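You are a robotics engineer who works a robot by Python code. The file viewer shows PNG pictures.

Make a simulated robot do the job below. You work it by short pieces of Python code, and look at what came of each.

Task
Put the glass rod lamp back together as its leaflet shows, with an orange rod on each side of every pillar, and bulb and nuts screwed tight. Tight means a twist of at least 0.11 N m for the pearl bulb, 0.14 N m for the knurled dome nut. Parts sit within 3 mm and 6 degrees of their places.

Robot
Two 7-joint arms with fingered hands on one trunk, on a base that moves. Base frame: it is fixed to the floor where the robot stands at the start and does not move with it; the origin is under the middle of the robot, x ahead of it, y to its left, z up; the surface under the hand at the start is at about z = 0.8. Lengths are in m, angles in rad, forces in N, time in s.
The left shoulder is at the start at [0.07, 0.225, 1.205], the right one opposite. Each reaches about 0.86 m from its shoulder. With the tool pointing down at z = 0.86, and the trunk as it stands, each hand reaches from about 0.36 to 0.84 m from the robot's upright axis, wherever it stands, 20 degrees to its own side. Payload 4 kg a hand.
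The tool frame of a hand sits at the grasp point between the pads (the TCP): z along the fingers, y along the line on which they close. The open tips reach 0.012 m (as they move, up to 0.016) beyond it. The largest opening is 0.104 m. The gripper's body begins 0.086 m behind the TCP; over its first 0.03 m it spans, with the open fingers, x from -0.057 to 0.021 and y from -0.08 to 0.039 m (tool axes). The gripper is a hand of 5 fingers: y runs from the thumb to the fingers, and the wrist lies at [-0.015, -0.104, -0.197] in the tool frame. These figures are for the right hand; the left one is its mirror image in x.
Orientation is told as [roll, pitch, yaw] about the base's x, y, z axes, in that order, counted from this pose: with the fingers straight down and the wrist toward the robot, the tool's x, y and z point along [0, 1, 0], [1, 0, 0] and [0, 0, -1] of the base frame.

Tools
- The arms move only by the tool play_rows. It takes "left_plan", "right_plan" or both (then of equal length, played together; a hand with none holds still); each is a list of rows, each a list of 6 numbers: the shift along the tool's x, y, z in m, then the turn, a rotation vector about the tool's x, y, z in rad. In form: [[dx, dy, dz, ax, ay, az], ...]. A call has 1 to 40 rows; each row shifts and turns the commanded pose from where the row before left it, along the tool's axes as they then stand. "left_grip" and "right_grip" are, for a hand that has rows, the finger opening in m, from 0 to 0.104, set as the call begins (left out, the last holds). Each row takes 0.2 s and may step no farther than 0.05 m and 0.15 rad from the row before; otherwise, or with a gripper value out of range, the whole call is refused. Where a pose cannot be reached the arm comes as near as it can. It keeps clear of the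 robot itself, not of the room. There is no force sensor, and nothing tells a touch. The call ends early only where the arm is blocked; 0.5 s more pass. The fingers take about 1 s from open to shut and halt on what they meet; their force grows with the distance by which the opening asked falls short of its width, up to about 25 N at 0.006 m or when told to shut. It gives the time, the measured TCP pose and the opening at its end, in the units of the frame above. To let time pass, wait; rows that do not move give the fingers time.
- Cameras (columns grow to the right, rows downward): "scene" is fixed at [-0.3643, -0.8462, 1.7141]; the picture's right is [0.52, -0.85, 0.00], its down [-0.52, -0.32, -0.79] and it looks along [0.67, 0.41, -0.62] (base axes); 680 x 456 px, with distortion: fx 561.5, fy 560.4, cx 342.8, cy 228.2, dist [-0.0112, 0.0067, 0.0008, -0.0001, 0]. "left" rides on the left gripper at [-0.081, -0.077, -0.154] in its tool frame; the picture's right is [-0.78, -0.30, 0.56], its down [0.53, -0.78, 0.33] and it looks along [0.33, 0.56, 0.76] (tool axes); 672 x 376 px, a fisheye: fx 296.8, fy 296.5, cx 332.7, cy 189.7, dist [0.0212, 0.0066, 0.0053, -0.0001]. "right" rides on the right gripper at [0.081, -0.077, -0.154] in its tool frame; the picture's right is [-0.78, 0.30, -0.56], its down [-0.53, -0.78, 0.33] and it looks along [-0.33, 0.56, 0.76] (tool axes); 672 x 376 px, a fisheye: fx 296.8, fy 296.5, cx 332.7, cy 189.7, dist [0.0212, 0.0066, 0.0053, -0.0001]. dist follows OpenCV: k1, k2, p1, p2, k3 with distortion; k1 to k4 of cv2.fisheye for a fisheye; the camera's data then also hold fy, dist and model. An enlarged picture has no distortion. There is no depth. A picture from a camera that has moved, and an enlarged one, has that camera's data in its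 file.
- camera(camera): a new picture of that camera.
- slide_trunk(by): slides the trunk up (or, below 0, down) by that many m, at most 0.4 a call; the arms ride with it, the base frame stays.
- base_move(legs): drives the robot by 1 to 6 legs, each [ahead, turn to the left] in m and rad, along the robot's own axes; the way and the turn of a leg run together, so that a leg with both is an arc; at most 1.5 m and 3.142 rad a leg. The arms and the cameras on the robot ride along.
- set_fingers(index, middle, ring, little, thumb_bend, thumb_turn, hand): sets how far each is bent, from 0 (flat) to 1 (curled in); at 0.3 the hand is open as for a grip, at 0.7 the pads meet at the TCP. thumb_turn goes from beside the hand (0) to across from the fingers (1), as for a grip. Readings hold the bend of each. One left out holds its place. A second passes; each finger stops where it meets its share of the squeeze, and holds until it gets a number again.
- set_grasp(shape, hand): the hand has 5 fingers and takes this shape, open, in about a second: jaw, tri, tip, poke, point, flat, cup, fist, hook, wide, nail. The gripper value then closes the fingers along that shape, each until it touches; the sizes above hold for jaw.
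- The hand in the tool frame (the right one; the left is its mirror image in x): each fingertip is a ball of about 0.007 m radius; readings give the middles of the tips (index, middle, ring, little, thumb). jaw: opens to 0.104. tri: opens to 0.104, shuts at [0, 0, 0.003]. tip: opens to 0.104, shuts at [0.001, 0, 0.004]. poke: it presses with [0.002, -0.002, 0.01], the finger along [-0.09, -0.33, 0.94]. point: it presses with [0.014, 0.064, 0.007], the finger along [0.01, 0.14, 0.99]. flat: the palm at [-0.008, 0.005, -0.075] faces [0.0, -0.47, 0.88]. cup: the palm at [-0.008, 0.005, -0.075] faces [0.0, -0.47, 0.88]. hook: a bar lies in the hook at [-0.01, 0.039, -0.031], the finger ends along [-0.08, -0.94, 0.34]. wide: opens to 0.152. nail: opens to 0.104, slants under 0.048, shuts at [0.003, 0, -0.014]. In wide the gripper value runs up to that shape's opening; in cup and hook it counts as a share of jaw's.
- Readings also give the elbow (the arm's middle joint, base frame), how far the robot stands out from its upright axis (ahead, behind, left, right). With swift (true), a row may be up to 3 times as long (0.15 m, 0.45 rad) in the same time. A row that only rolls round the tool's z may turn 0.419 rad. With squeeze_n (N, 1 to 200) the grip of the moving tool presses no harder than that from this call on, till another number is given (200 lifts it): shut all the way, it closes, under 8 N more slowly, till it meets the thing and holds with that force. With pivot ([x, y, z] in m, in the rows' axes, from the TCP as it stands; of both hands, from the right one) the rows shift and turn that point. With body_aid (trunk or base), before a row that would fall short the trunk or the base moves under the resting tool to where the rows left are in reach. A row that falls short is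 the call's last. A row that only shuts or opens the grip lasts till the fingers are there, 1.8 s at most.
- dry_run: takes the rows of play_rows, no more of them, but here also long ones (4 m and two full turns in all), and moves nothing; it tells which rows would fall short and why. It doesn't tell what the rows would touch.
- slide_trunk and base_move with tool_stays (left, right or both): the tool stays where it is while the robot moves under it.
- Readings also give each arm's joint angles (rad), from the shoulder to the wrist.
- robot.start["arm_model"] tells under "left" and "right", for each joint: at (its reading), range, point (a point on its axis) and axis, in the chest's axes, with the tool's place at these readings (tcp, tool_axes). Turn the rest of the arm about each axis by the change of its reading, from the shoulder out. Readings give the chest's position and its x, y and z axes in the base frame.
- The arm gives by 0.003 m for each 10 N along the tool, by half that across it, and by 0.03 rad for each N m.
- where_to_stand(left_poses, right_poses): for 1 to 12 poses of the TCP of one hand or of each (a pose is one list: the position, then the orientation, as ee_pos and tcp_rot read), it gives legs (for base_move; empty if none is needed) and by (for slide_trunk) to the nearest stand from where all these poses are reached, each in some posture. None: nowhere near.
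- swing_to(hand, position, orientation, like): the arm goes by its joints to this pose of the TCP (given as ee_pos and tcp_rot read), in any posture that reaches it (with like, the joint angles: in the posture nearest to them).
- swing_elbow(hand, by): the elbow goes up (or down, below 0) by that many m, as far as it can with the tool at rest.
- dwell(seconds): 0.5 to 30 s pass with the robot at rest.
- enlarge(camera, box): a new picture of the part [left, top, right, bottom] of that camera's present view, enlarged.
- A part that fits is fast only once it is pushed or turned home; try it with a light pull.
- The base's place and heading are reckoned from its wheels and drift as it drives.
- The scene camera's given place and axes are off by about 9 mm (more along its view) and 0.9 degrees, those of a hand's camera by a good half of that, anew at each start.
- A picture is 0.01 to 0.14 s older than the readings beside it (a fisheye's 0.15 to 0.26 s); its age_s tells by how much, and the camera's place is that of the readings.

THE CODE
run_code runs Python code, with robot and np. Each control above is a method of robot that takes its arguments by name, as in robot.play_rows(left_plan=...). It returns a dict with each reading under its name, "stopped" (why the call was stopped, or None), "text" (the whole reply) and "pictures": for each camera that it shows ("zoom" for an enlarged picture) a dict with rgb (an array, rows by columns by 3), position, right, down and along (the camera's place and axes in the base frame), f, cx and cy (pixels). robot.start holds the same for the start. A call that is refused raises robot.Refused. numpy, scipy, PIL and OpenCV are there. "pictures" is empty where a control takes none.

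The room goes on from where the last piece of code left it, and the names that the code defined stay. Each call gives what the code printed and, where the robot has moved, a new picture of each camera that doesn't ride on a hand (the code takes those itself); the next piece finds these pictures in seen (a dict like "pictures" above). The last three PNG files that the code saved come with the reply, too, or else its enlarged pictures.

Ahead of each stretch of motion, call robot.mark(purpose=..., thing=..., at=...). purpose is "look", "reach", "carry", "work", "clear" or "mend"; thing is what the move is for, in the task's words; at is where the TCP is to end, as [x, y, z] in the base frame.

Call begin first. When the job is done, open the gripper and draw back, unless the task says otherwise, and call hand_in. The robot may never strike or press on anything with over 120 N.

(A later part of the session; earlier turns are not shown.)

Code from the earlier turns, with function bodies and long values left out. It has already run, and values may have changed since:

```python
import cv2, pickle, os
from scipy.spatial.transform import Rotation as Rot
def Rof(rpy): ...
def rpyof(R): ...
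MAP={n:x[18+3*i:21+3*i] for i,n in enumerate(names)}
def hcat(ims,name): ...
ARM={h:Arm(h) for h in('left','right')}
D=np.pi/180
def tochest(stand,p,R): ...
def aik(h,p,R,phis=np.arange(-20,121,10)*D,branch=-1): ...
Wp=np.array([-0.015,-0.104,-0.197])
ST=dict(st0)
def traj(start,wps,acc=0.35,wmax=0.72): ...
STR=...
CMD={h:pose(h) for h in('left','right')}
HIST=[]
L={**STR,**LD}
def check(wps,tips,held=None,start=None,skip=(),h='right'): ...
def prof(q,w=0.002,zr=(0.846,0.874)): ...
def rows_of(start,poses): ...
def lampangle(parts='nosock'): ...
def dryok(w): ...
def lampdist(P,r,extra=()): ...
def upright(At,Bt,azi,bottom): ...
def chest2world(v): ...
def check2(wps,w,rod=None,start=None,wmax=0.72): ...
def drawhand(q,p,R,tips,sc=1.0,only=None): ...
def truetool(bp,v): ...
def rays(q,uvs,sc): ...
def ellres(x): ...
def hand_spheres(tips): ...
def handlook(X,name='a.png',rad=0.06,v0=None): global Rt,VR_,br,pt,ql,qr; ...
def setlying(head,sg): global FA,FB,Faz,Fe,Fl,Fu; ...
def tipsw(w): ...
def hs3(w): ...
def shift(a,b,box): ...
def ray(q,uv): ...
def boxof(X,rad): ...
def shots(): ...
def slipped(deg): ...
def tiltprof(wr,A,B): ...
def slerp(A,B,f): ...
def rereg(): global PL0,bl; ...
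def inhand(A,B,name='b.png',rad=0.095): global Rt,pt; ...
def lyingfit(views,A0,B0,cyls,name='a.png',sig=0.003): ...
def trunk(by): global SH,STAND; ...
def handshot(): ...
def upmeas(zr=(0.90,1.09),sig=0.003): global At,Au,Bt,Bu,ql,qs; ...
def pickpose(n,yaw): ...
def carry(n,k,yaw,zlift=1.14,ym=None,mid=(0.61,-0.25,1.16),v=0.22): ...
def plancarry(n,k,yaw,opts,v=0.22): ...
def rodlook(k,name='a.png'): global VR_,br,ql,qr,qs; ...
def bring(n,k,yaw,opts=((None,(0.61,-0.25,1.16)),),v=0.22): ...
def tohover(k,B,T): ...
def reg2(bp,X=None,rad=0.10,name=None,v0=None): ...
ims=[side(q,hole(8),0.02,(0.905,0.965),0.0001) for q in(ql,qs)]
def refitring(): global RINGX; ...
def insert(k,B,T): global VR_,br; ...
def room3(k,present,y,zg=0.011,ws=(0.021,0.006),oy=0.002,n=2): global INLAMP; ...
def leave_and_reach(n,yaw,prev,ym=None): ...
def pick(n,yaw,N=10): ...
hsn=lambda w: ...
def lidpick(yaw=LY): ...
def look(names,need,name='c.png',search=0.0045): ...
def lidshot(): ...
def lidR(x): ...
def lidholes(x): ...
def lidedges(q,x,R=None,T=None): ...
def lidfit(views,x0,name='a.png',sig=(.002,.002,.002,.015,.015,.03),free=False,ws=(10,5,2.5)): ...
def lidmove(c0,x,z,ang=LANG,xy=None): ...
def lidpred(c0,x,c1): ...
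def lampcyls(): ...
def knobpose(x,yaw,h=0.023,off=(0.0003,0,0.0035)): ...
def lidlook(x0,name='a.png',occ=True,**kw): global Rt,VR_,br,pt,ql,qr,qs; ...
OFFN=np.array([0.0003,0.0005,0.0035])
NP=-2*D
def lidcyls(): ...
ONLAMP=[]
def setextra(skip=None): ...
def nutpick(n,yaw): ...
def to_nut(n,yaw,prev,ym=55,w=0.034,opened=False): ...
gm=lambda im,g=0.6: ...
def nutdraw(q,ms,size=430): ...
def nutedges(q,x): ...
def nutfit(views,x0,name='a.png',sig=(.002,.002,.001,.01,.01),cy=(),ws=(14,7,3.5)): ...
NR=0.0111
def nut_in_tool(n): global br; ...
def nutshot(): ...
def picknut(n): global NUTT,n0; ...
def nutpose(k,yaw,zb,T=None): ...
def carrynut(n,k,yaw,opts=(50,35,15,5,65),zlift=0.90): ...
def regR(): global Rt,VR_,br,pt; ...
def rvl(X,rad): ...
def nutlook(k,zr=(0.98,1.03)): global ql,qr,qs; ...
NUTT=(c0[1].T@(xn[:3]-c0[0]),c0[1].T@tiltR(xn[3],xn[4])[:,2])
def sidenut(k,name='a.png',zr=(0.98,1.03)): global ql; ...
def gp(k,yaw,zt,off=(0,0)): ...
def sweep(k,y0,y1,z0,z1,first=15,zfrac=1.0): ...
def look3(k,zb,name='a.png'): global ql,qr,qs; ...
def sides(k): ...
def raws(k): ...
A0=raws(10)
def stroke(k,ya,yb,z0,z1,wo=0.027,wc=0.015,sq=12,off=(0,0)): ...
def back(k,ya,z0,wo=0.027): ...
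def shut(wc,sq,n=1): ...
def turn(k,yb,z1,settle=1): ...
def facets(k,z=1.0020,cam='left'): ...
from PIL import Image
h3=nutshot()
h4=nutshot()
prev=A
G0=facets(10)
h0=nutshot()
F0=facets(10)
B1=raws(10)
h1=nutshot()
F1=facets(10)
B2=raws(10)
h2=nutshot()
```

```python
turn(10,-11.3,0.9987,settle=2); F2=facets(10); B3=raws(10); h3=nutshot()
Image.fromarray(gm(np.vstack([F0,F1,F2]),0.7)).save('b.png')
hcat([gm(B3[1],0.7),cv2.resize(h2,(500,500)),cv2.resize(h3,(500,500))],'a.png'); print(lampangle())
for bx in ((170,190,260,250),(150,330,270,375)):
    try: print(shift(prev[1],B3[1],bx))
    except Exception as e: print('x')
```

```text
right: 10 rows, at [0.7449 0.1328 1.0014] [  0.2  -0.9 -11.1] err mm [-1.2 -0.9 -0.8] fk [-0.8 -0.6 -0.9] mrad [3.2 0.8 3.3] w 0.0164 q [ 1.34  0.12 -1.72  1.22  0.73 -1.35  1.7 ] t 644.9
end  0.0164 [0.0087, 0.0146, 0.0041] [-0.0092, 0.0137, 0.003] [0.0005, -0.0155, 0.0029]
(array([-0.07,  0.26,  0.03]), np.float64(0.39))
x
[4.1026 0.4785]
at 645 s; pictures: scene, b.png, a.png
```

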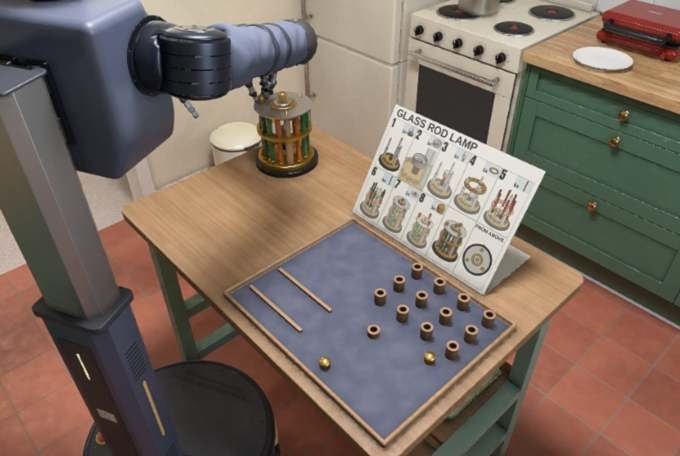

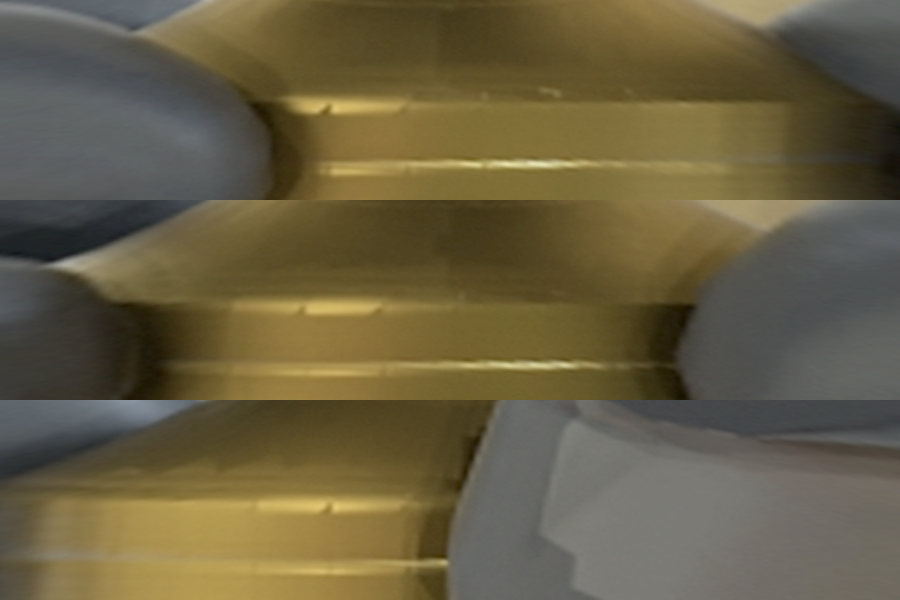

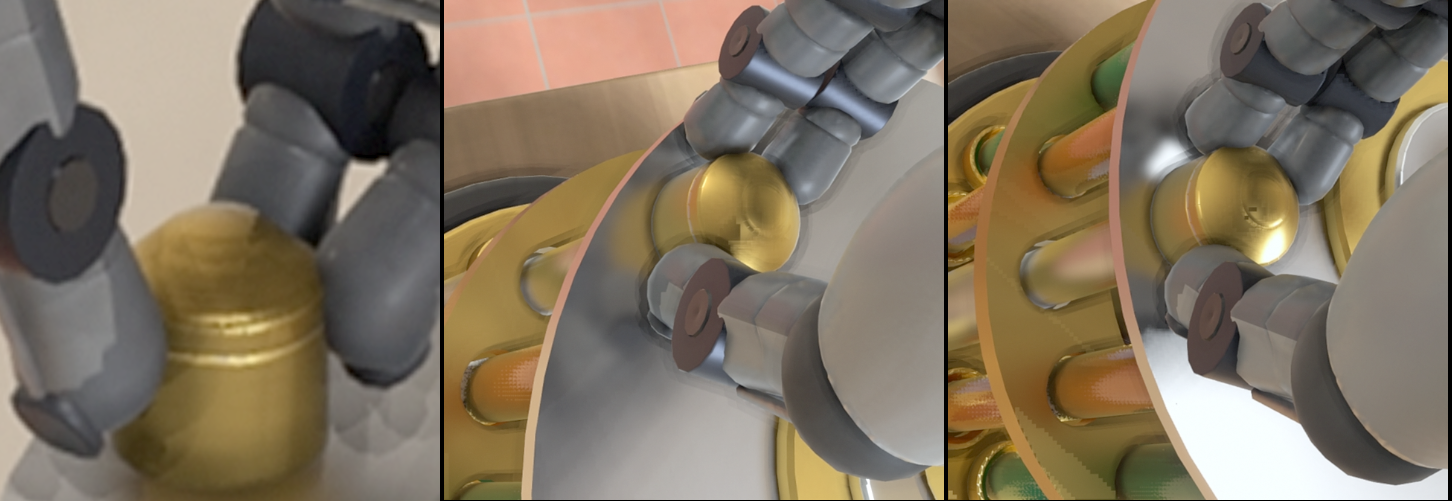

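```python
import matplotlib; matplotlib.use('Agg')
def prof(im,x0=205,x1=250): return cv2.GaussianBlur(im.astype('float32'),(0,0),1)[:,x0:x1].mean(1)
def ridge(im,y0=340,y1=375,x0=200,x1=260):
    g=prof(im,x0,x1).sum(1); i=y0+np.argmax(g[y0:y1]); a,b,c=g[i-2],g[i],g[i+2]; return i+2*0.5*(a-c)/(a-2*b+c)
ims=[raws(10)[1] for _ in range(3)]
print('prev',ridge(prev[1]),'now',ridge(B3[1]),[round(ridge(i),2) for i in ims],'A0',ridge(A0[1],300,335))
hcat([gm(cv2.resize(a[170:400,100:340],None,fx=3,fy=3,interpolation=cv2.INTER_CUBIC),0.7) for a in(prev[1],B3[1])],'a.png')
```

```text
Traceback (most recent call last):
  File "code249", line 1, in <module>
    import matplotlib; matplotlib.use('Agg')
    ^^^^^^^^^^^^^^^^^
ModuleNotFoundError: No module named 'matplotlib'
at 645 s; pictures: none, as the robot has not moved
```

```python
def prof(im,x0=205,x1=250): return cv2.GaussianBlur(im.astype('float32'),(0,0),1)[:,x0:x1].mean(1)
def ridge(im,y0=340,y1=375,x0=200,x1=260):
    g=prof(im,x0,x1).sum(1); i=y0+np.argmax(g[y0:y1]); a,b,c=g[i-2],g[i],g[i+2]; return i+2*0.5*(a-c)/(a-2*b+c)
ims=[raws(10)[1] for _ in range(3)]
print('prev',ridge(prev[1]),'now',ridge(B3[1]),[round(ridge(i),2) for i in ims],'A0',ridge(A0[1],305,335))
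hcat([gm(cv2.resize(a[170:400,100:340],None,fx=3,fy=3,interpolation=cv2.INTER_CUBIC),0.7) for a in(prev[1],B3[1])],'a.png')
```

```text
prev 359.01289453264326 now 359.4740019738674 [np.float64(359.49), np.float64(359.47), np.float64(359.47)] A0 323.46500912308693
at 645 s; pictures: a.png
```

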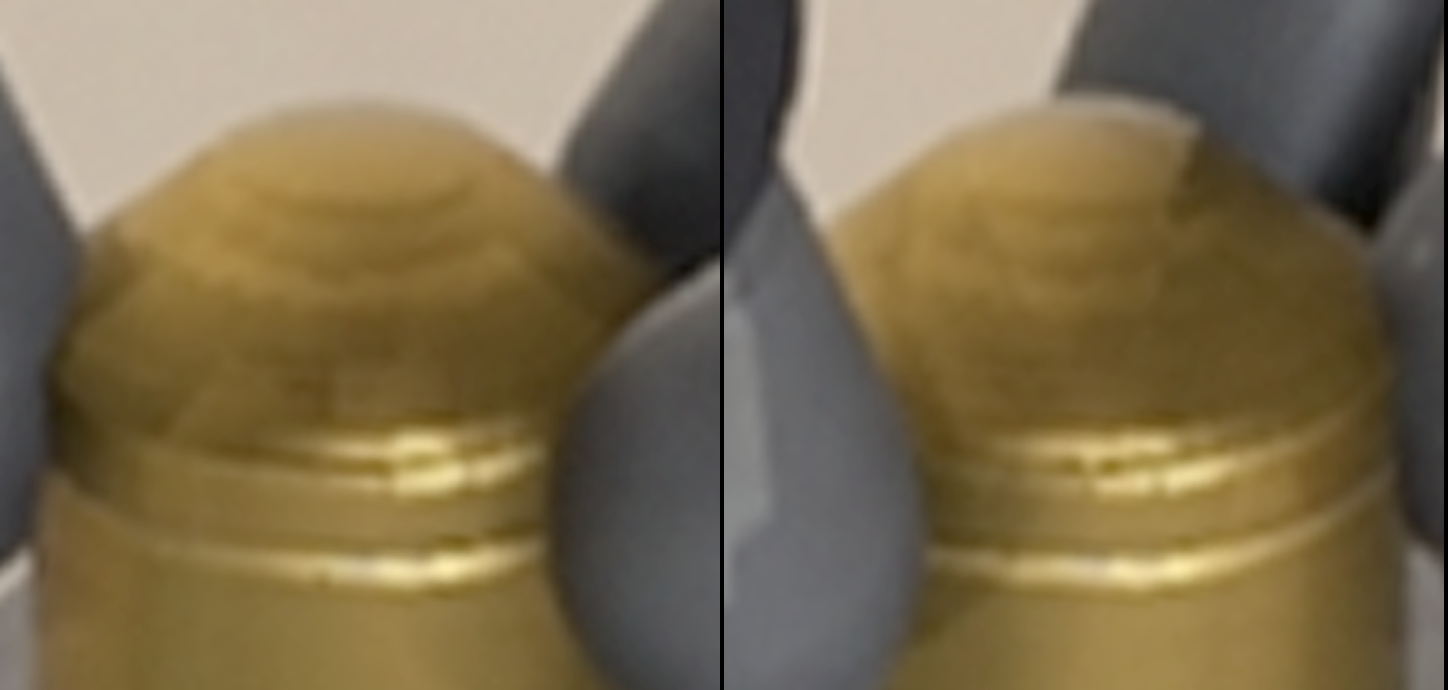

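```python
turn(10,-17.7,0.9987,settle=2); F3=facets(10); B4=raws(10); h4=nutshot()
Image.fromarray(gm(np.vstack([F2,F3]),0.7)).save('b.png')
hcat([cv2.resize(h3,(600,600)),cv2.resize(h4,(600,600))],'a.png'); print(ridge(B4[1]))
```

```text
right: 5 rows, at [0.7467 0.1342 1.0018] [  0.2  -1.  -17.2] err mm [ 0.7  0.5 -0.4] fk [1.2 0.7 0.6] mrad [ 2.7 -1.4  8. ] w 0.017 q [ 1.33  0.09 -1.7   1.17  0.73 -1.42  1.76] t 646.2
end  0.017 [0.0092, 0.013, 0.0028] [-0.0092, 0.0137, 0.003] [0.0028, -0.0148, 0.0019]
359.4669419825077
at 646 s; pictures: scene, b.png, a.png
```

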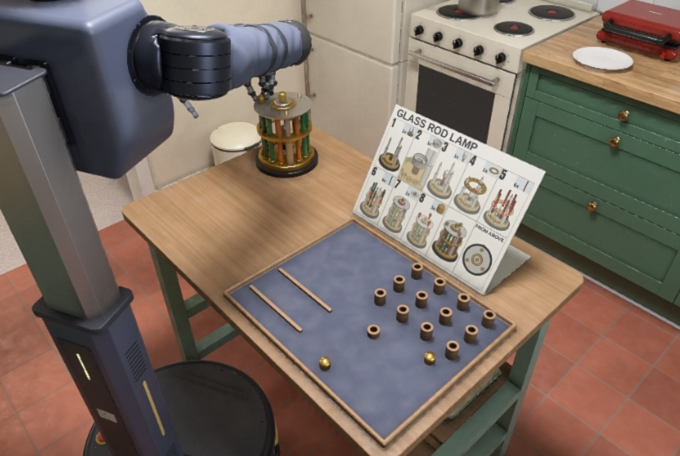

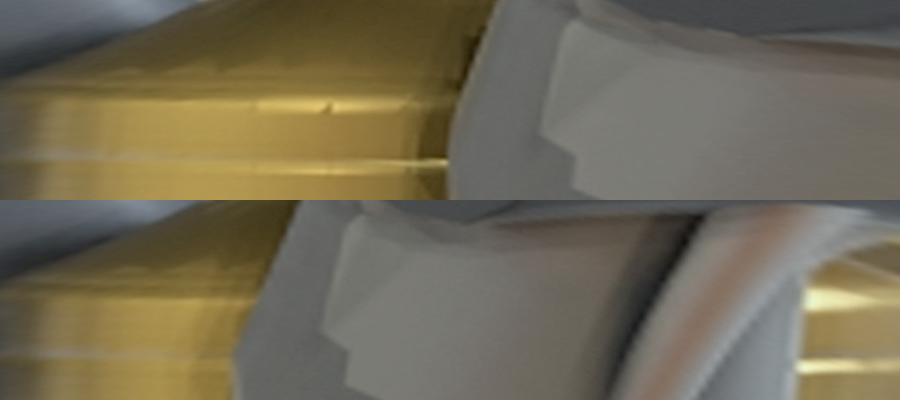

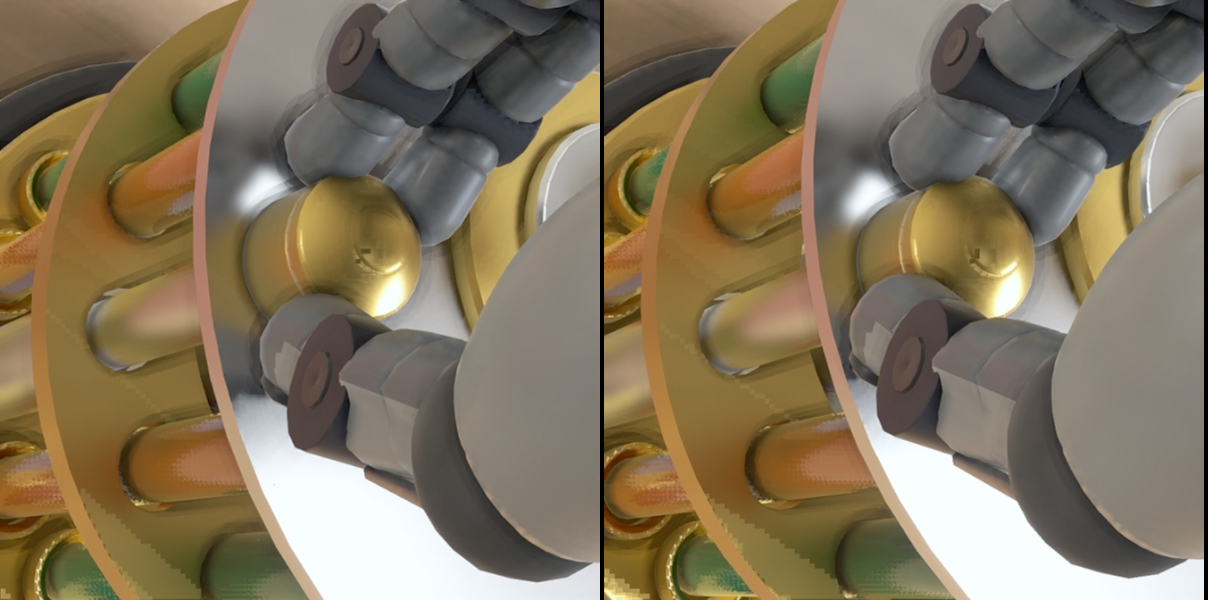

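```python
cr=lambda a:gm(cv2.resize(a[290:380,130:320],None,fx=5,fy=5,interpolation=cv2.INTER_CUBIC),1.0)
Image.fromarray(np.vstack([cr(B3[1]),cr(B4[1])])).save('a.png')
cl=lambda a:gm(cv2.resize(a[270:360,100:340],None,fx=4,fy=4,interpolation=cv2.INTER_CUBIC),0.7)
Image.fromarray(np.vstack([cl(B3[0]),cl(B4[0])])).save('b.png')
```

```text
at 646 s; pictures: a.png, b.png
```

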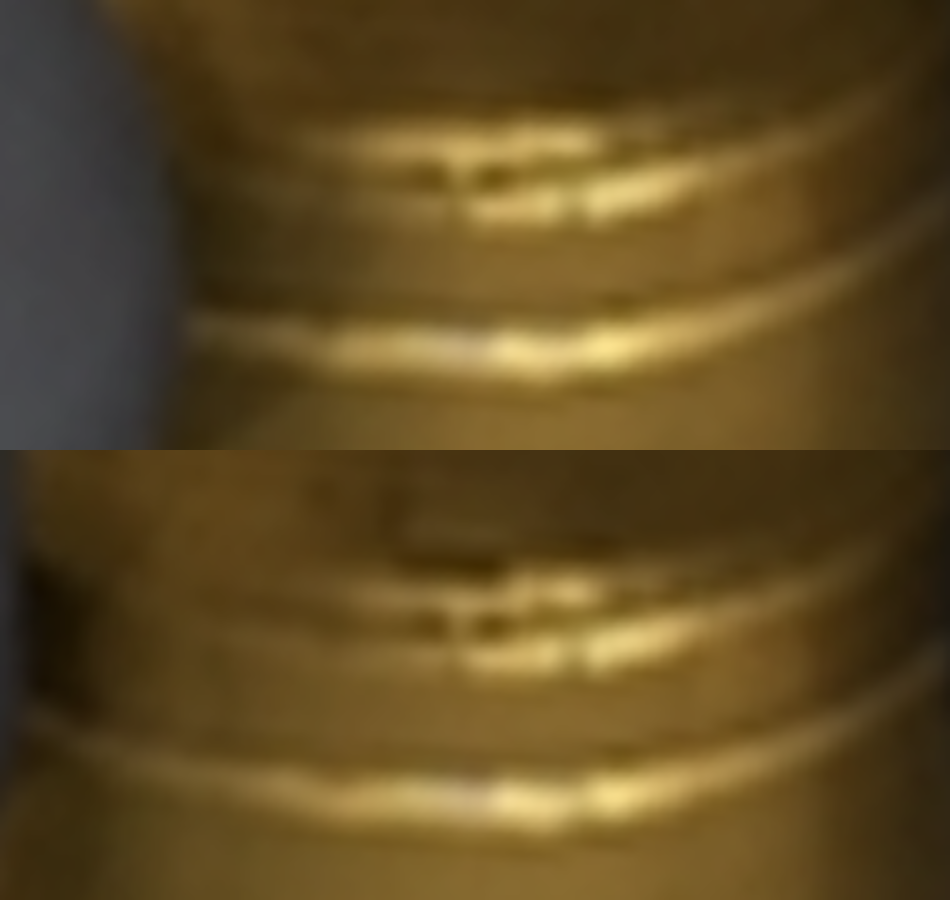

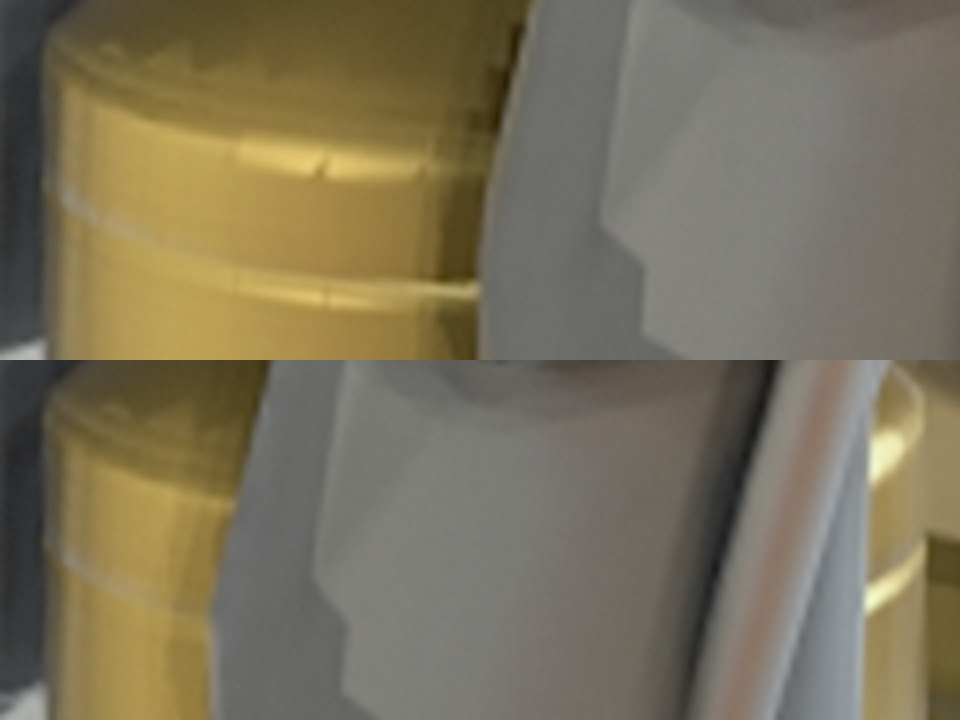

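```python
shut(0.0128,25,2); B5=raws(10); h5=nutshot()
turn(10,-45,0.9987,settle=1); B6=raws(10); h6=nutshot(); print(ridge(B5[1]),ridge(B6[1]),lampangle())
Image.fromarray(np.vstack([cr(B5[1]),cr(B6[1])])).save('a.png')
hcat([cv2.resize(h5,(500,500)),cv2.resize(h6,(500,500)),gm(B6[0],0.7)],'b.png')
```

```text
grip 0.0161 [0.0085, 0.012, 0.0026] [-0.0092, 0.0137, 0.003] [0.0028, -0.0148, 0.0019]
right: 7 rows, at [0.7445 0.1353 1.002 ] [ -0.1  -1.  -44.4] err mm [-1.4  1.6 -0.2] fk [-0.2  2.1  0.2] mrad [-1.8  1.  10.4] w 0.0151 q [ 1.29 -0.11 -1.61  0.84  0.75 -1.65  1.99] t 648.7
end  0.0151 [0.0093, 0.0106, 0.0029] [-0.0093, 0.0144, 0.0038] [-0.0024, -0.0141, 0.0018]
359.5687997043133 359.64678797125816 (array([-0.09,  0.27,  0.06]), np.float64(0.38))
at 649 s; pictures: scene, a.png, b.png
```

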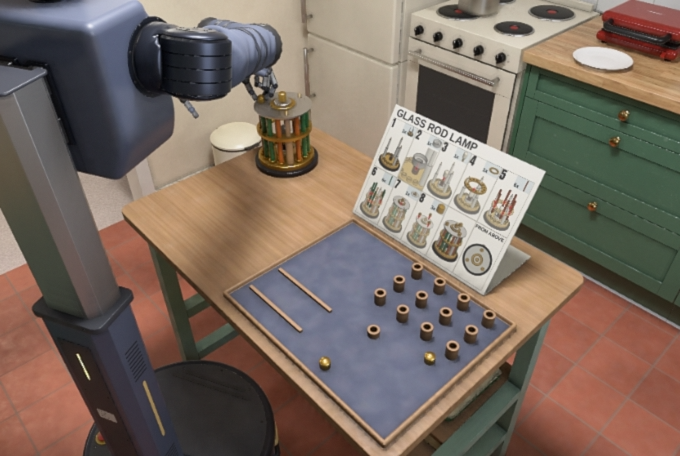

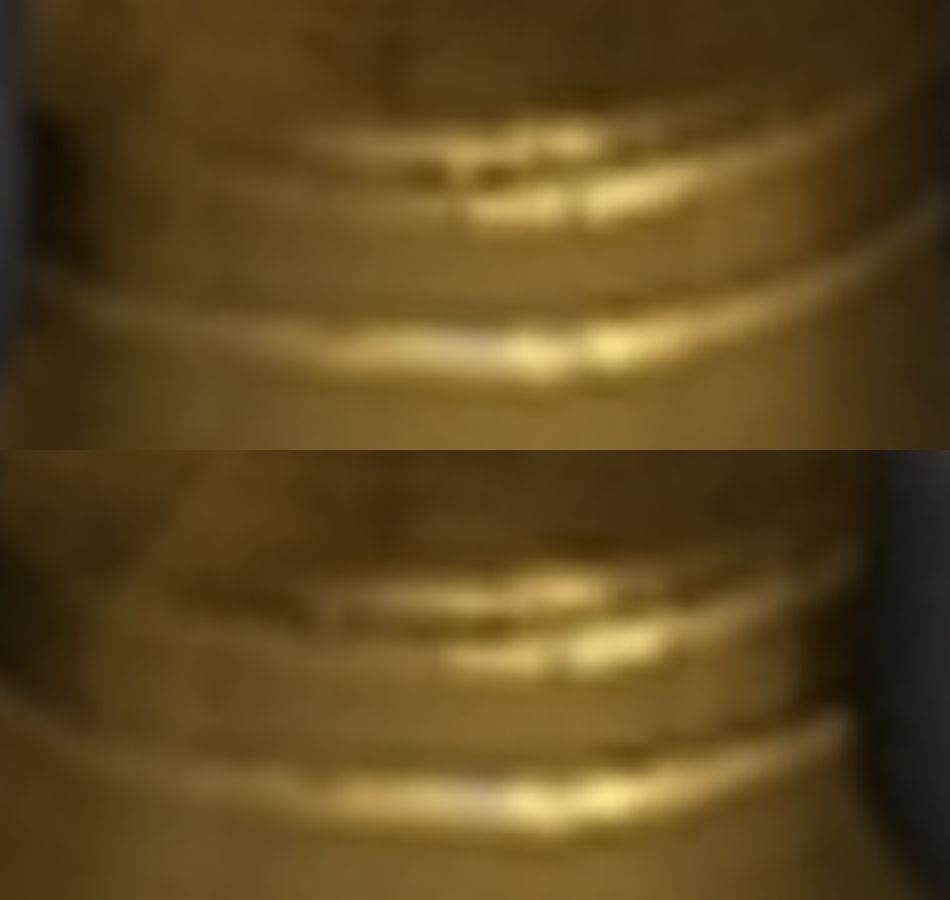

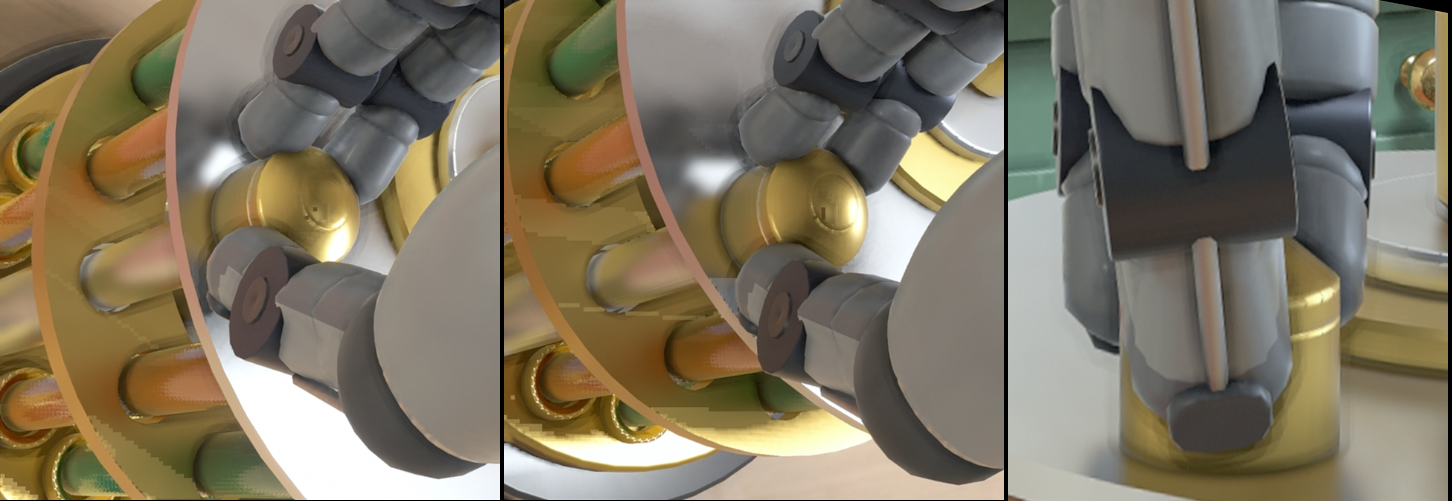

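```python
ONLAMP[:]=[10]; NG=0.0105
print(OFFN, STR['znut'], MAP['nut2'], MAP['nut3'])
p,R=CMD['right']; setextra(10)
for w_ in (0.027,0.030,0.034):
    check([(p+[0,0,0.02],R,0.08,0)],tipsw(w_))
for n,yaw in (('nut2',45),('nut2',60),('nut2',20),('nut3',85),('nut3',18)):
    pk,Rk=nutpick(n,yaw); setextra(n)
    for ym in (10,30,55):
        wr=[(p+[0,0,0.02],R,0.08,0),(np.r_[p[:2],1.062],R,0.18,0.02),(np.array([0.55,-0.20,1.04]),Rof([0,NP,ym*D]),0.23,0.18),(pk+[0,0,0.085],Rk,0.23,0.04),(pk+[0,0,0.026],Rk,0.1)]
        print(n,yaw,ym,dryok(wr+[(pk,Rk,0.1)]),end=' '); check(wr[1:]+[(pk,Rk,0.1)],tipsw(0.030),start=wr[0][:2])
```

```text
[0.0003 0.0005 0.0035] 0.8281484549632234 [ 0.1906 -0.4475  0.8281] [ 0.3099 -0.6152  0.8281]
2 rows; wrist 0.596 0.598 clear mm 5.8 f1 row 0 leaflet 0.342 other hand 0.105
2 rows; wrist 0.596 0.598 clear mm 5.3 f1 row 0 leaflet 0.342 other hand 0.105
2 rows; wrist 0.596 0.598 clear mm 4.9 f1 row 0 leaflet 0.341 other hand 0.104
nut2 45 10 False 26 rows; wrist 0.227 0.594 clear mm 11.6 f1 row 0 leaflet 0.17 other hand 0.112
nut2 45 30 True 27 rows; wrist 0.247 0.594 clear mm 11.6 f1 row 0 leaflet 0.174 other hand 0.112
nut2 45 55 True 30 rows; wrist 0.279 0.594 clear mm 11.6 f1 row 0 leaflet 0.176 other hand 0.112
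nut2 60 10 False 26 rows; wrist 0.23 0.594 clear mm 11.6 f1 row 0 leaflet 0.17 other hand 0.112
nut2 60 30 True 27 rows; wrist 0.251 0.594 clear mm 11.6 f1 row 0 leaflet 0.174 other hand 0.112
nut2 60 55 True 30 rows; wrist 0.283 0.594 clear mm 11.6 f1 row 0 leaflet 0.176 other hand 0.112
nut2 20 10 False 26 rows; wrist 0.221 0.594 clear mm 11.6 f1 row 0 leaflet 0.17 other hand 0.112
nut2 20 30 True 27 rows; wrist 0.24 0.594 clear mm 11.6 f1 row 0 leaflet 0.174 other hand 0.112
nut2 20 55 True 30 rows; wrist 0.27 0.594 clear mm 11.6 f1 row 0 leaflet 0.176 other hand 0.112
nut3 85 10 True 27 rows; wrist 0.252 0.638 clear mm 11.6 f1 row 0 leaflet 0.16 other hand 0.112
nut3 85 30 True 28 rows; wrist 0.27 0.638 clear mm 11.6 f1 row 0 leaflet 0.164 other hand 0.112
nut3 85 55 True 31 rows; wrist 0.296 0.638 clear mm 11.6 f1 row 0 leaflet 0.169 other hand 0.112
nut3 18 10 True 27 rows; wrist 0.246 0.594 clear mm 5.6 f0 row 26 leaflet 0.16 other hand 0.112
nut3 18 30 True 28 rows; wrist 0.262 0.594 clear mm 5.6 f0 row 27 leaflet 0.162 other hand 0.112
nut3 18 55 True 31 rows; wrist 0.291 0.594 clear mm 5.6 f0 row 30 leaflet 0.169 other hand 0.112
at 649 s; pictures: scene
```

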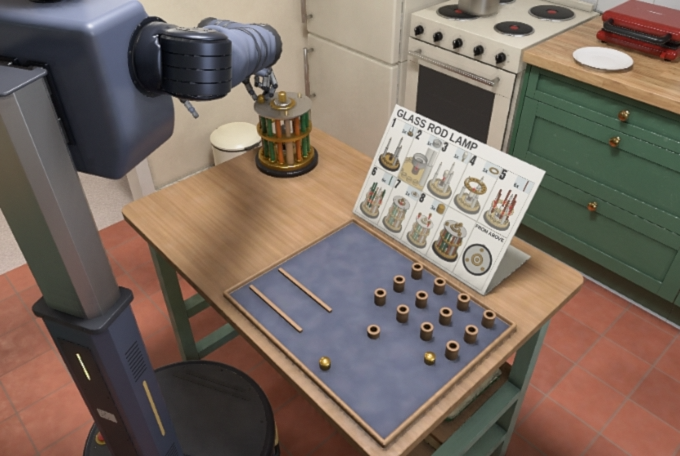

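```python
to_nut('nut2',60,'knurled dome nut',ym=55,w=0.032)
T10=raws(10); print(ridge(T10[1])); kt=None
hcat([gm(a,0.7) for a in T10]+[cv2.resize(nutshot(),(500,500))],'a.png')
```

```text
29 rows; wrist 0.283 0.594 clear mm 11.0 f1 row 0 leaflet 0.176 other hand 0.112
right: 32 rows, at [ 0.1927 -0.4492  0.8473] [ 0.1 -1.9 60.1] err mm [ 2.2 -1.   0.2] fk [ 3.1 -1.6  1. ] mrad [-0.3  1.3  1.8] w 0.0331 q [ 0.22  1.51 -2.29  1.57  1.07  1.05 -0.46] t 658.0
[0.2915, -0.5185, 1.3149]
343.62469723820686
at 658 s; pictures: scene, a.png
```

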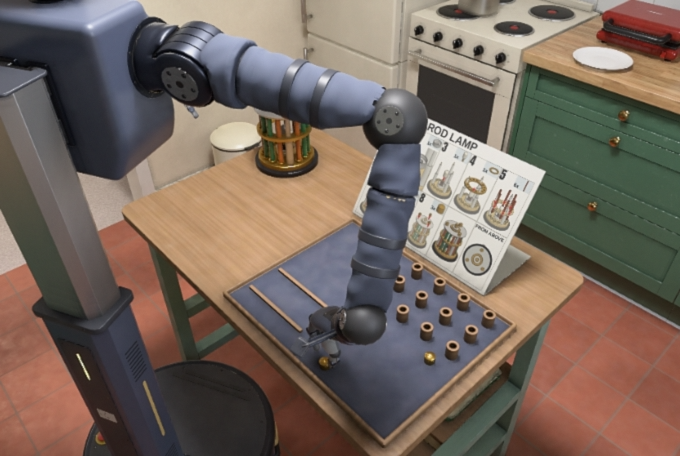

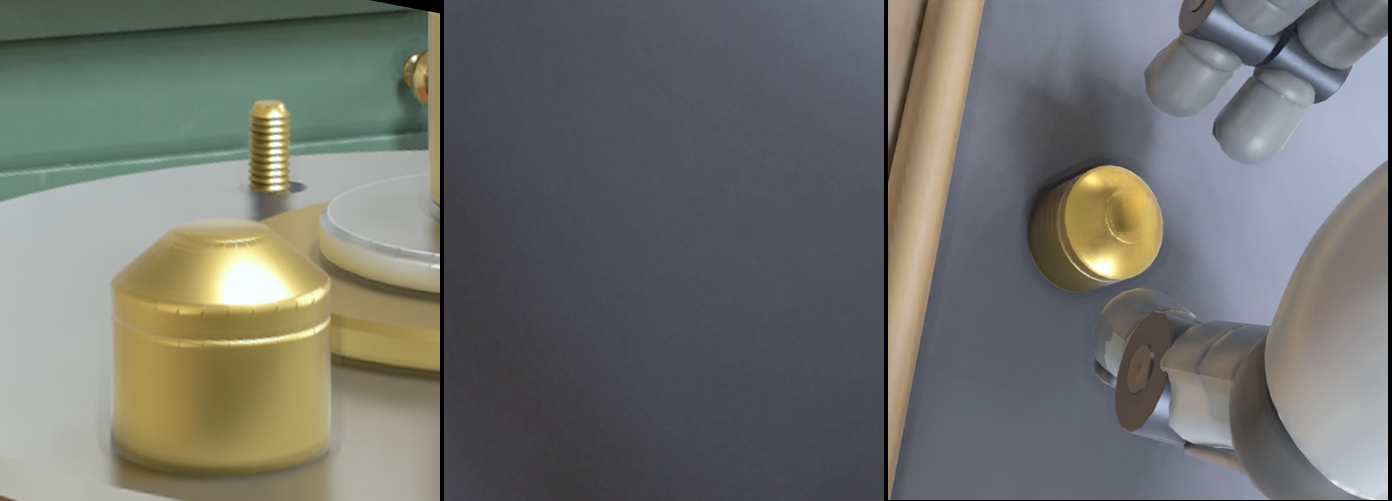

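```python
picknut('nut2')
```

```text
scores [0.39 0.34 0.3  0.3  0.17] [-0.0005 -0.0007 -0.0009  0.     -0.0002]
nut [-0.4 -0.7 -0.5] grip point in tool [ 2.8  0.2 28.7] true-cmd [ 1.5 -2.5 -1.2]
grip 0.0159 [0.008, 0.0129, 0.004] [-0.0086, 0.0141, 0.0042] [0.0006, -0.016, 0.0025] [0.101, 1.422, -2.187, 1.487, 1.114, 1.059, -0.466]
at 661 s; pictures: scene, c.png, b.png
```

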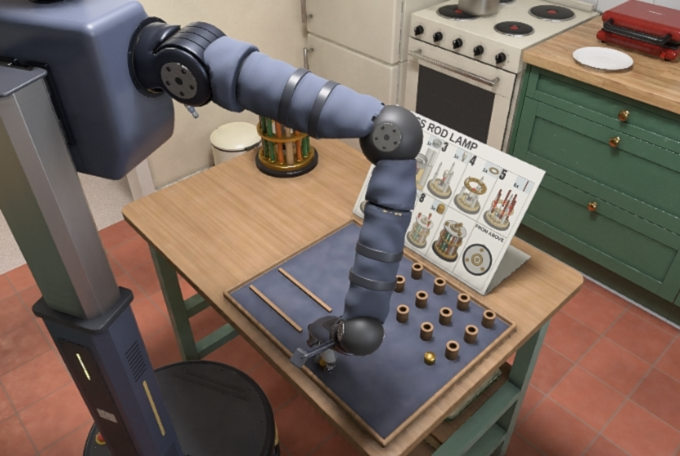

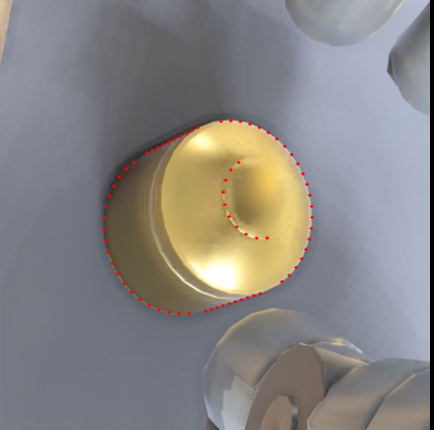

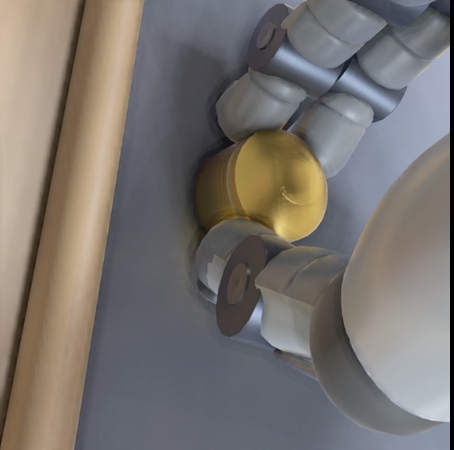

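```python
def drylong(w,txt=False):
    tr=traj(CMD['right'],w,0.35); m=int(np.ceil(len(tr)/39)); tr=tr[m-1::m]+[tr[-1]]
    r=robot.dry_run(right_plan=rows_of(CMD['right'],tr)[:40]); ok='every row is in reach' in r['text']
    if txt: print(len(tr),r['text'][:600])
    return ok
p,R=CMD['right']; setextra('nut2')
for yaw in (70,80,88):
  for ym in (50,35,15,65):
    ph,Rh=nutpose(5,yaw,L['zst']+0.007)
    wr=[(np.r_[p[:2],0.90],R,0.12,0.035),(np.array([0.55,-0.21,1.06]),Rof([0,NP,ym*D]),0.22,0.16),(np.r_[ph[:2],1.068],Rh,0.22,0.02),(ph,Rh,0.07)]
    print(yaw,ym,dryok(wr),[drylong(wr+[(*gp(5,yaw,1.0),0.1)]+sweep(5,yaw,yb,1.0,1.0)) for yb in (-30,-45,-55,-65)])
sh=np.array(ST['chest position'])+np.array(ST['chest axes']).T@ARM['right'].P[1]
for y in (-65,-55,-45,-30,70,80,88):
    a,b=gp(5,y,1.0); print(y,round(np.linalg.norm(a+b@Wp-sh),3),end='; ')
print(ARM['right'].d4[0])
```

```text
70 50 True [True, True, True, False]
70 35 False [True, True, True, False]
70 15 False [False, False, False, False]
70 65 False [False, False, False, False]
80 50 True [True, True, True, False]
80 35 False [False, True, False, False]
80 15 False [False, False, False, False]
80 65 False [False, False, False, False]
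88 50 True [True, True, True, False]
88 35 False [False, True, False, False]
88 15 False [False, False, False, False]
88 65 False [False, False, False, False]
-65 0.655; -55 0.637; -45 0.62; -30 0.596; 70 0.612; 80 0.629; 88 0.643; 0.641328298983318
at 661 s; pictures: scene
```

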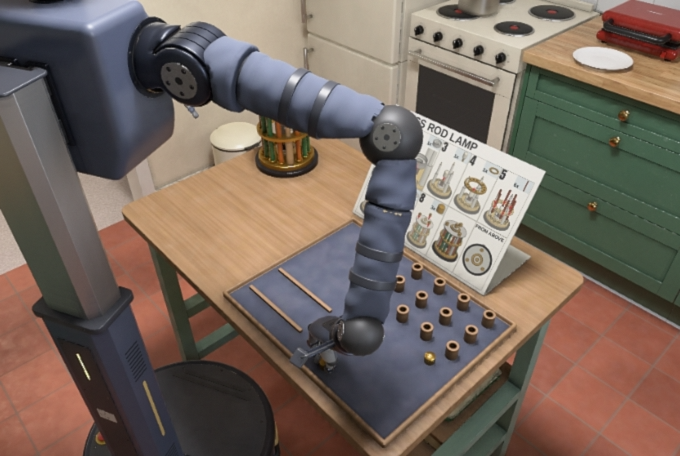

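```python
def drytxt(w,acc=0.3):
    rows=rows_of(CMD['right'],traj(CMD['right'],w,acc)); r=robot.dry_run(right_plan=rows[:40]); return len(rows),r
ph,Rh=nutpose(5,76,L['zst']+0.007)
def cw(ym,via=(0.55,-0.21,1.06),bl=0.16): return [(np.r_[p[:2],0.90],R,0.12,0.035),(np.array(via),Rof([0,NP,ym*D]),0.22,bl),(np.r_[ph[:2],1.068],Rh,0.22,0.02),(ph,Rh,0.07)]
for ym in (35,50,65):
    n,r=drytxt(cw(ym)); print(ym,n,r['text'][:500].split('\n')[0], [k for k in r if k not in ST])
for via in ((0.55,-0.21,1.06),(0.58,-0.26,1.04),(0.55,-0.28,1.02),(0.6,-0.2,1.04),(0.5,-0.2,1.0)):
    print(via,[(ym,int('every row is in reach' in drytxt(cw(ym,via))[1]['text'])) for ym in (30,38,44,50,56,62,70,80)])
```

```text
35 29 right hand would fall short: row 22, 23, 24, 25, 26, 27, 28, 29 (row 22: joint 1, 2 at its end (1 is at the shoulder); short by 0.027 m and 0.052 rad; another posture of the arm reaches the last pose; with body_aid the robot looks for a place from which the rows are in reach) ['right hand would fall short', 'right fingertips at the last pose, as now bent (base frame)']
50 29 every row is in reach ['every row is in reach', 'right fingertips at the last pose, as now bent (base frame)']
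65 29 right hand would fall short: row 22, 23, 24, 25, 26, 27, 28, 29 (row 22: joint 1, 2 at its end (1 is at the shoulder); short by 0.037 m and 0.017 rad; another posture of the arm reaches the last pose; with body_aid the robot looks for a place from which the rows are in reach) ['right hand would fall short', 'right fingertips at the last pose, as now bent (base frame)']
(0.55, -0.21, 1.06) [(30, 0), (38, 1), (44, 1), (50, 1), (56, 0), (62, 0), (70, 0), (80, 0)]
(0.58, -0.26, 1.04) [(30, 1), (38, 1), (44, 0), (50, 0), (56, 0), (62, 0), (70, 0), (80, 0)]
(0.55, -0.28, 1.02) [(30, 0), (38, 1), (44, 0), (50, 0), (56, 0), (62, 0), (70, 0), (80, 0)]
(0.6, -0.2, 1.04) [(30, 0), (38, 1), (44, 1), (50, 1), (56, 0), (62, 0), (70, 0), (80, 0)]
(0.5, -0.2, 1.0) [(30, 0), (38, 0), (44, 0), (50, 1), (56, 1), (62, 1), (70, 0), (80, 0)]
at 661 s; pictures: scene
```

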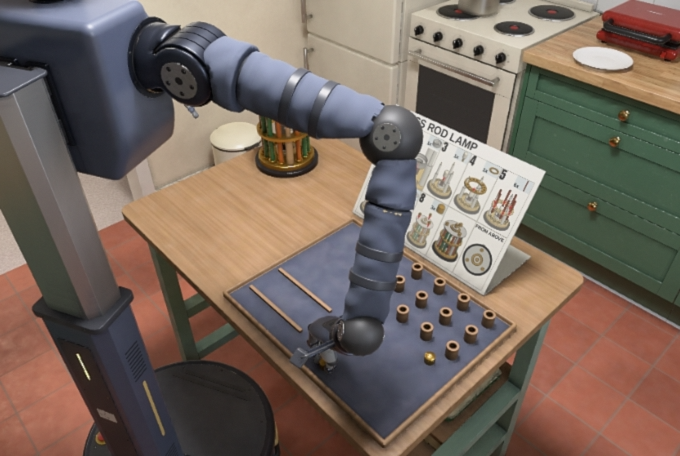

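```python
held=np.array([np.r_[NUTT[0]+NUTT[1]*h+NR*0.7*np.array([np.cos(a),np.sin(a),0]),0.0035] for h in(0.003,0.012) for a in np.arange(8)*np.pi/4])
def cw2(ym,v1,v2,y2): return [(np.r_[p[:2],0.875],R,0.12,0.025),(np.array(v1),Rof([0,NP,ym*D]),0.22,0.12),(np.array(v2),Rof([0,NP,y2*D]),0.22,0.08),(np.r_[ph[:2],1.06],Rh,0.22,0.02),(ph,Rh,0.07)]
for v1,v2 in (((0.45,-0.27,0.90),(0.70,-0.08,1.06)),((0.42,-0.20,0.90),(0.70,-0.08,1.06)),((0.50,-0.30,0.92),(0.72,-0.10,1.06)),((0.48,-0.24,0.96),(0.72,-0.08,1.06))):
    print(v1,[(ym,int('every row is in reach' in drytxt(cw2(ym,v1,v2,(ym+76)/2))[1]['text'])) for ym in (20,30,40,50,60,70,80)]); check(cw2(55,v1,v2,65),ST['right_fingertips'],held)
```

```text
(0.45, -0.27, 0.9) [(20, 0), (30, 0), (40, 0), (50, 0), (60, 1), (70, 1), (80, 1)]
27 rows; wrist 0.344 0.617 clear mm 7.3 held row 26 leaflet 0.137 other hand 0.206
(0.42, -0.2, 0.9) [(20, 0), (30, 0), (40, 0), (50, 0), (60, 0), (70, 0), (80, 0)]
27 rows; wrist 0.309 0.617 clear mm 7.3 held row 26 leaflet 0.161 other hand 0.206
(0.5, -0.3, 0.92) [(20, 0), (30, 0), (40, 0), (50, 0), (60, 0), (70, 1), (80, 1)]
27 rows; wrist 0.372 0.617 clear mm 7.3 held row 26 leaflet 0.104 other hand 0.206
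(0.48, -0.24, 0.96) [(20, 0), (30, 0), (40, 0), (50, 0), (60, 1), (70, 0), (80, 0)]
27 rows; wrist 0.316 0.617 clear mm 7.3 held row 26 leaflet 0.141 other hand 0.206
at 661 s; pictures: scene
```

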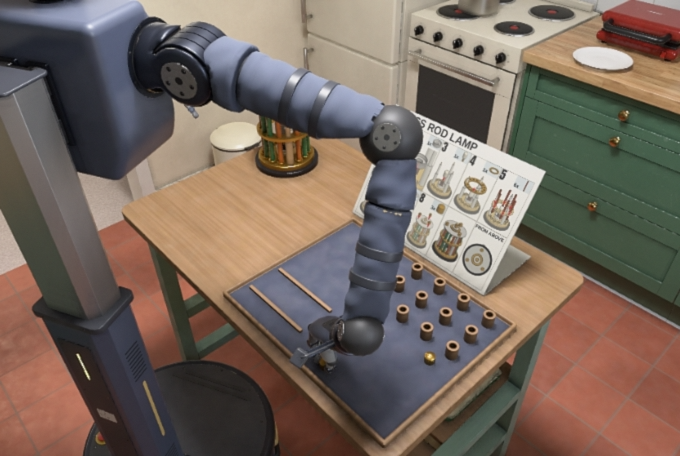

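```python
rng=np.random.default_rng(0)
for ym in (68,72,76):
    print(ym,[int('every row is in reach' in drytxt(cw2(ym,np.array((0.46,-0.28,0.90))+rng.normal(0,0.012,3),np.array((0.71,-0.09,1.06))+rng.normal(0,0.01,3),(ym+76)/2))[1]['text']) for _ in range(6)], drylong(cw2(ym,(0.46,-0.28,0.90),(0.71,-0.09,1.06),(ym+76)/2)+[(*gp(5,76,1.0),0.1)]+sweep(5,76,-50,1.0,1.0)))
wr=cw2(72,(0.46,-0.28,0.90),(0.71,-0.09,1.06),74); check(wr,ST['right_fingertips'],held)
for q_ in traj(CMD['right'],wr,0.3)[::2]: print(np.round(q_[0],3),end=' ')
```

```text
68 [1, 1, 1, 1, 1, 1] False
72 [1, 1, 1, 1, 1, 1] False
76 [1, 1, 1, 1, 1, 1] False
27 rows; wrist 0.375 0.617 clear mm 7.3 held row 26 leaflet 0.13 other hand 0.206
[ 0.19  -0.448  0.831] [ 0.195 -0.445  0.87 ] [ 0.252 -0.409  0.881] [ 0.326 -0.363  0.888] [ 0.4   -0.317  0.896] [ 0.469 -0.27   0.916] [ 0.535 -0.223  0.948] [ 0.597 -0.176  0.988] [ 0.659 -0.129  1.027] [ 0.719 -0.074  1.054] [ 0.775 -0.009  1.06 ] [0.818 0.046 1.06 ] [0.828 0.058 1.043] [0.828 0.058 1.019]
at 661 s; pictures: scene
```

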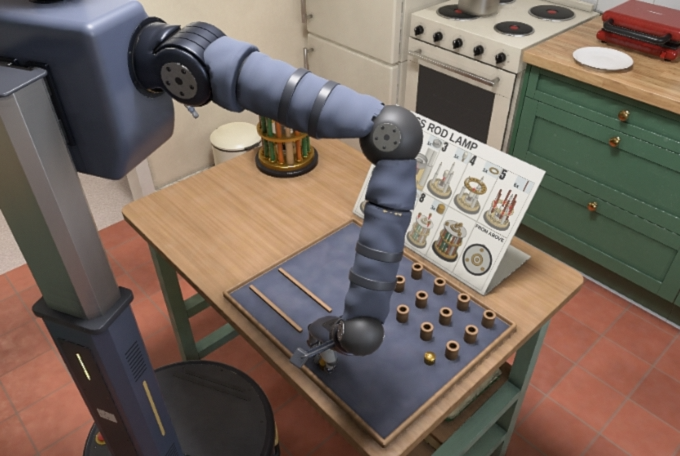

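```python
drylong(wr+[(*gp(5,76,1.0),0.1)]+sweep(5,76,-50,1.0,1.0),True)
for nm,(a,b) in (('now',CMD['right']),('stud5 76',gp(5,76,1.0)),('stud5 -50',gp(5,-50,1.0))):
    print(nm)
    try: args=tochest(a,b)
    except Exception as e: print(e); break
    for m,ph_,q,el in aik('right',*args,phis=np.arange(0,121,15)*D,branch=0): print('  ',round(ph_/D),np.round(q,2),round(m,2))
```

```text
23 right hand would fall short: row 17, 18, 19, 20, 21, 22, 23 (row 17: joint 5, 7 at its end (1 is at the shoulder); short by 0.002 m and 0.157 rad; another posture of the arm reaches the last pose; with body_aid the robot looks for a place from which the rows are in reach)
right fingertips at the last pose, as now bent (base frame): [[0.841, 0.056, 1.001], [0.829, 0.045, 1.0], [0.803, 0.05, 1.068], [0.793, 0.042, 1.073], [0.816, 0.073, 1.001]]
now
tochest() missing 1 required positional argument: 'R'
at 661 s; pictures: scene
```

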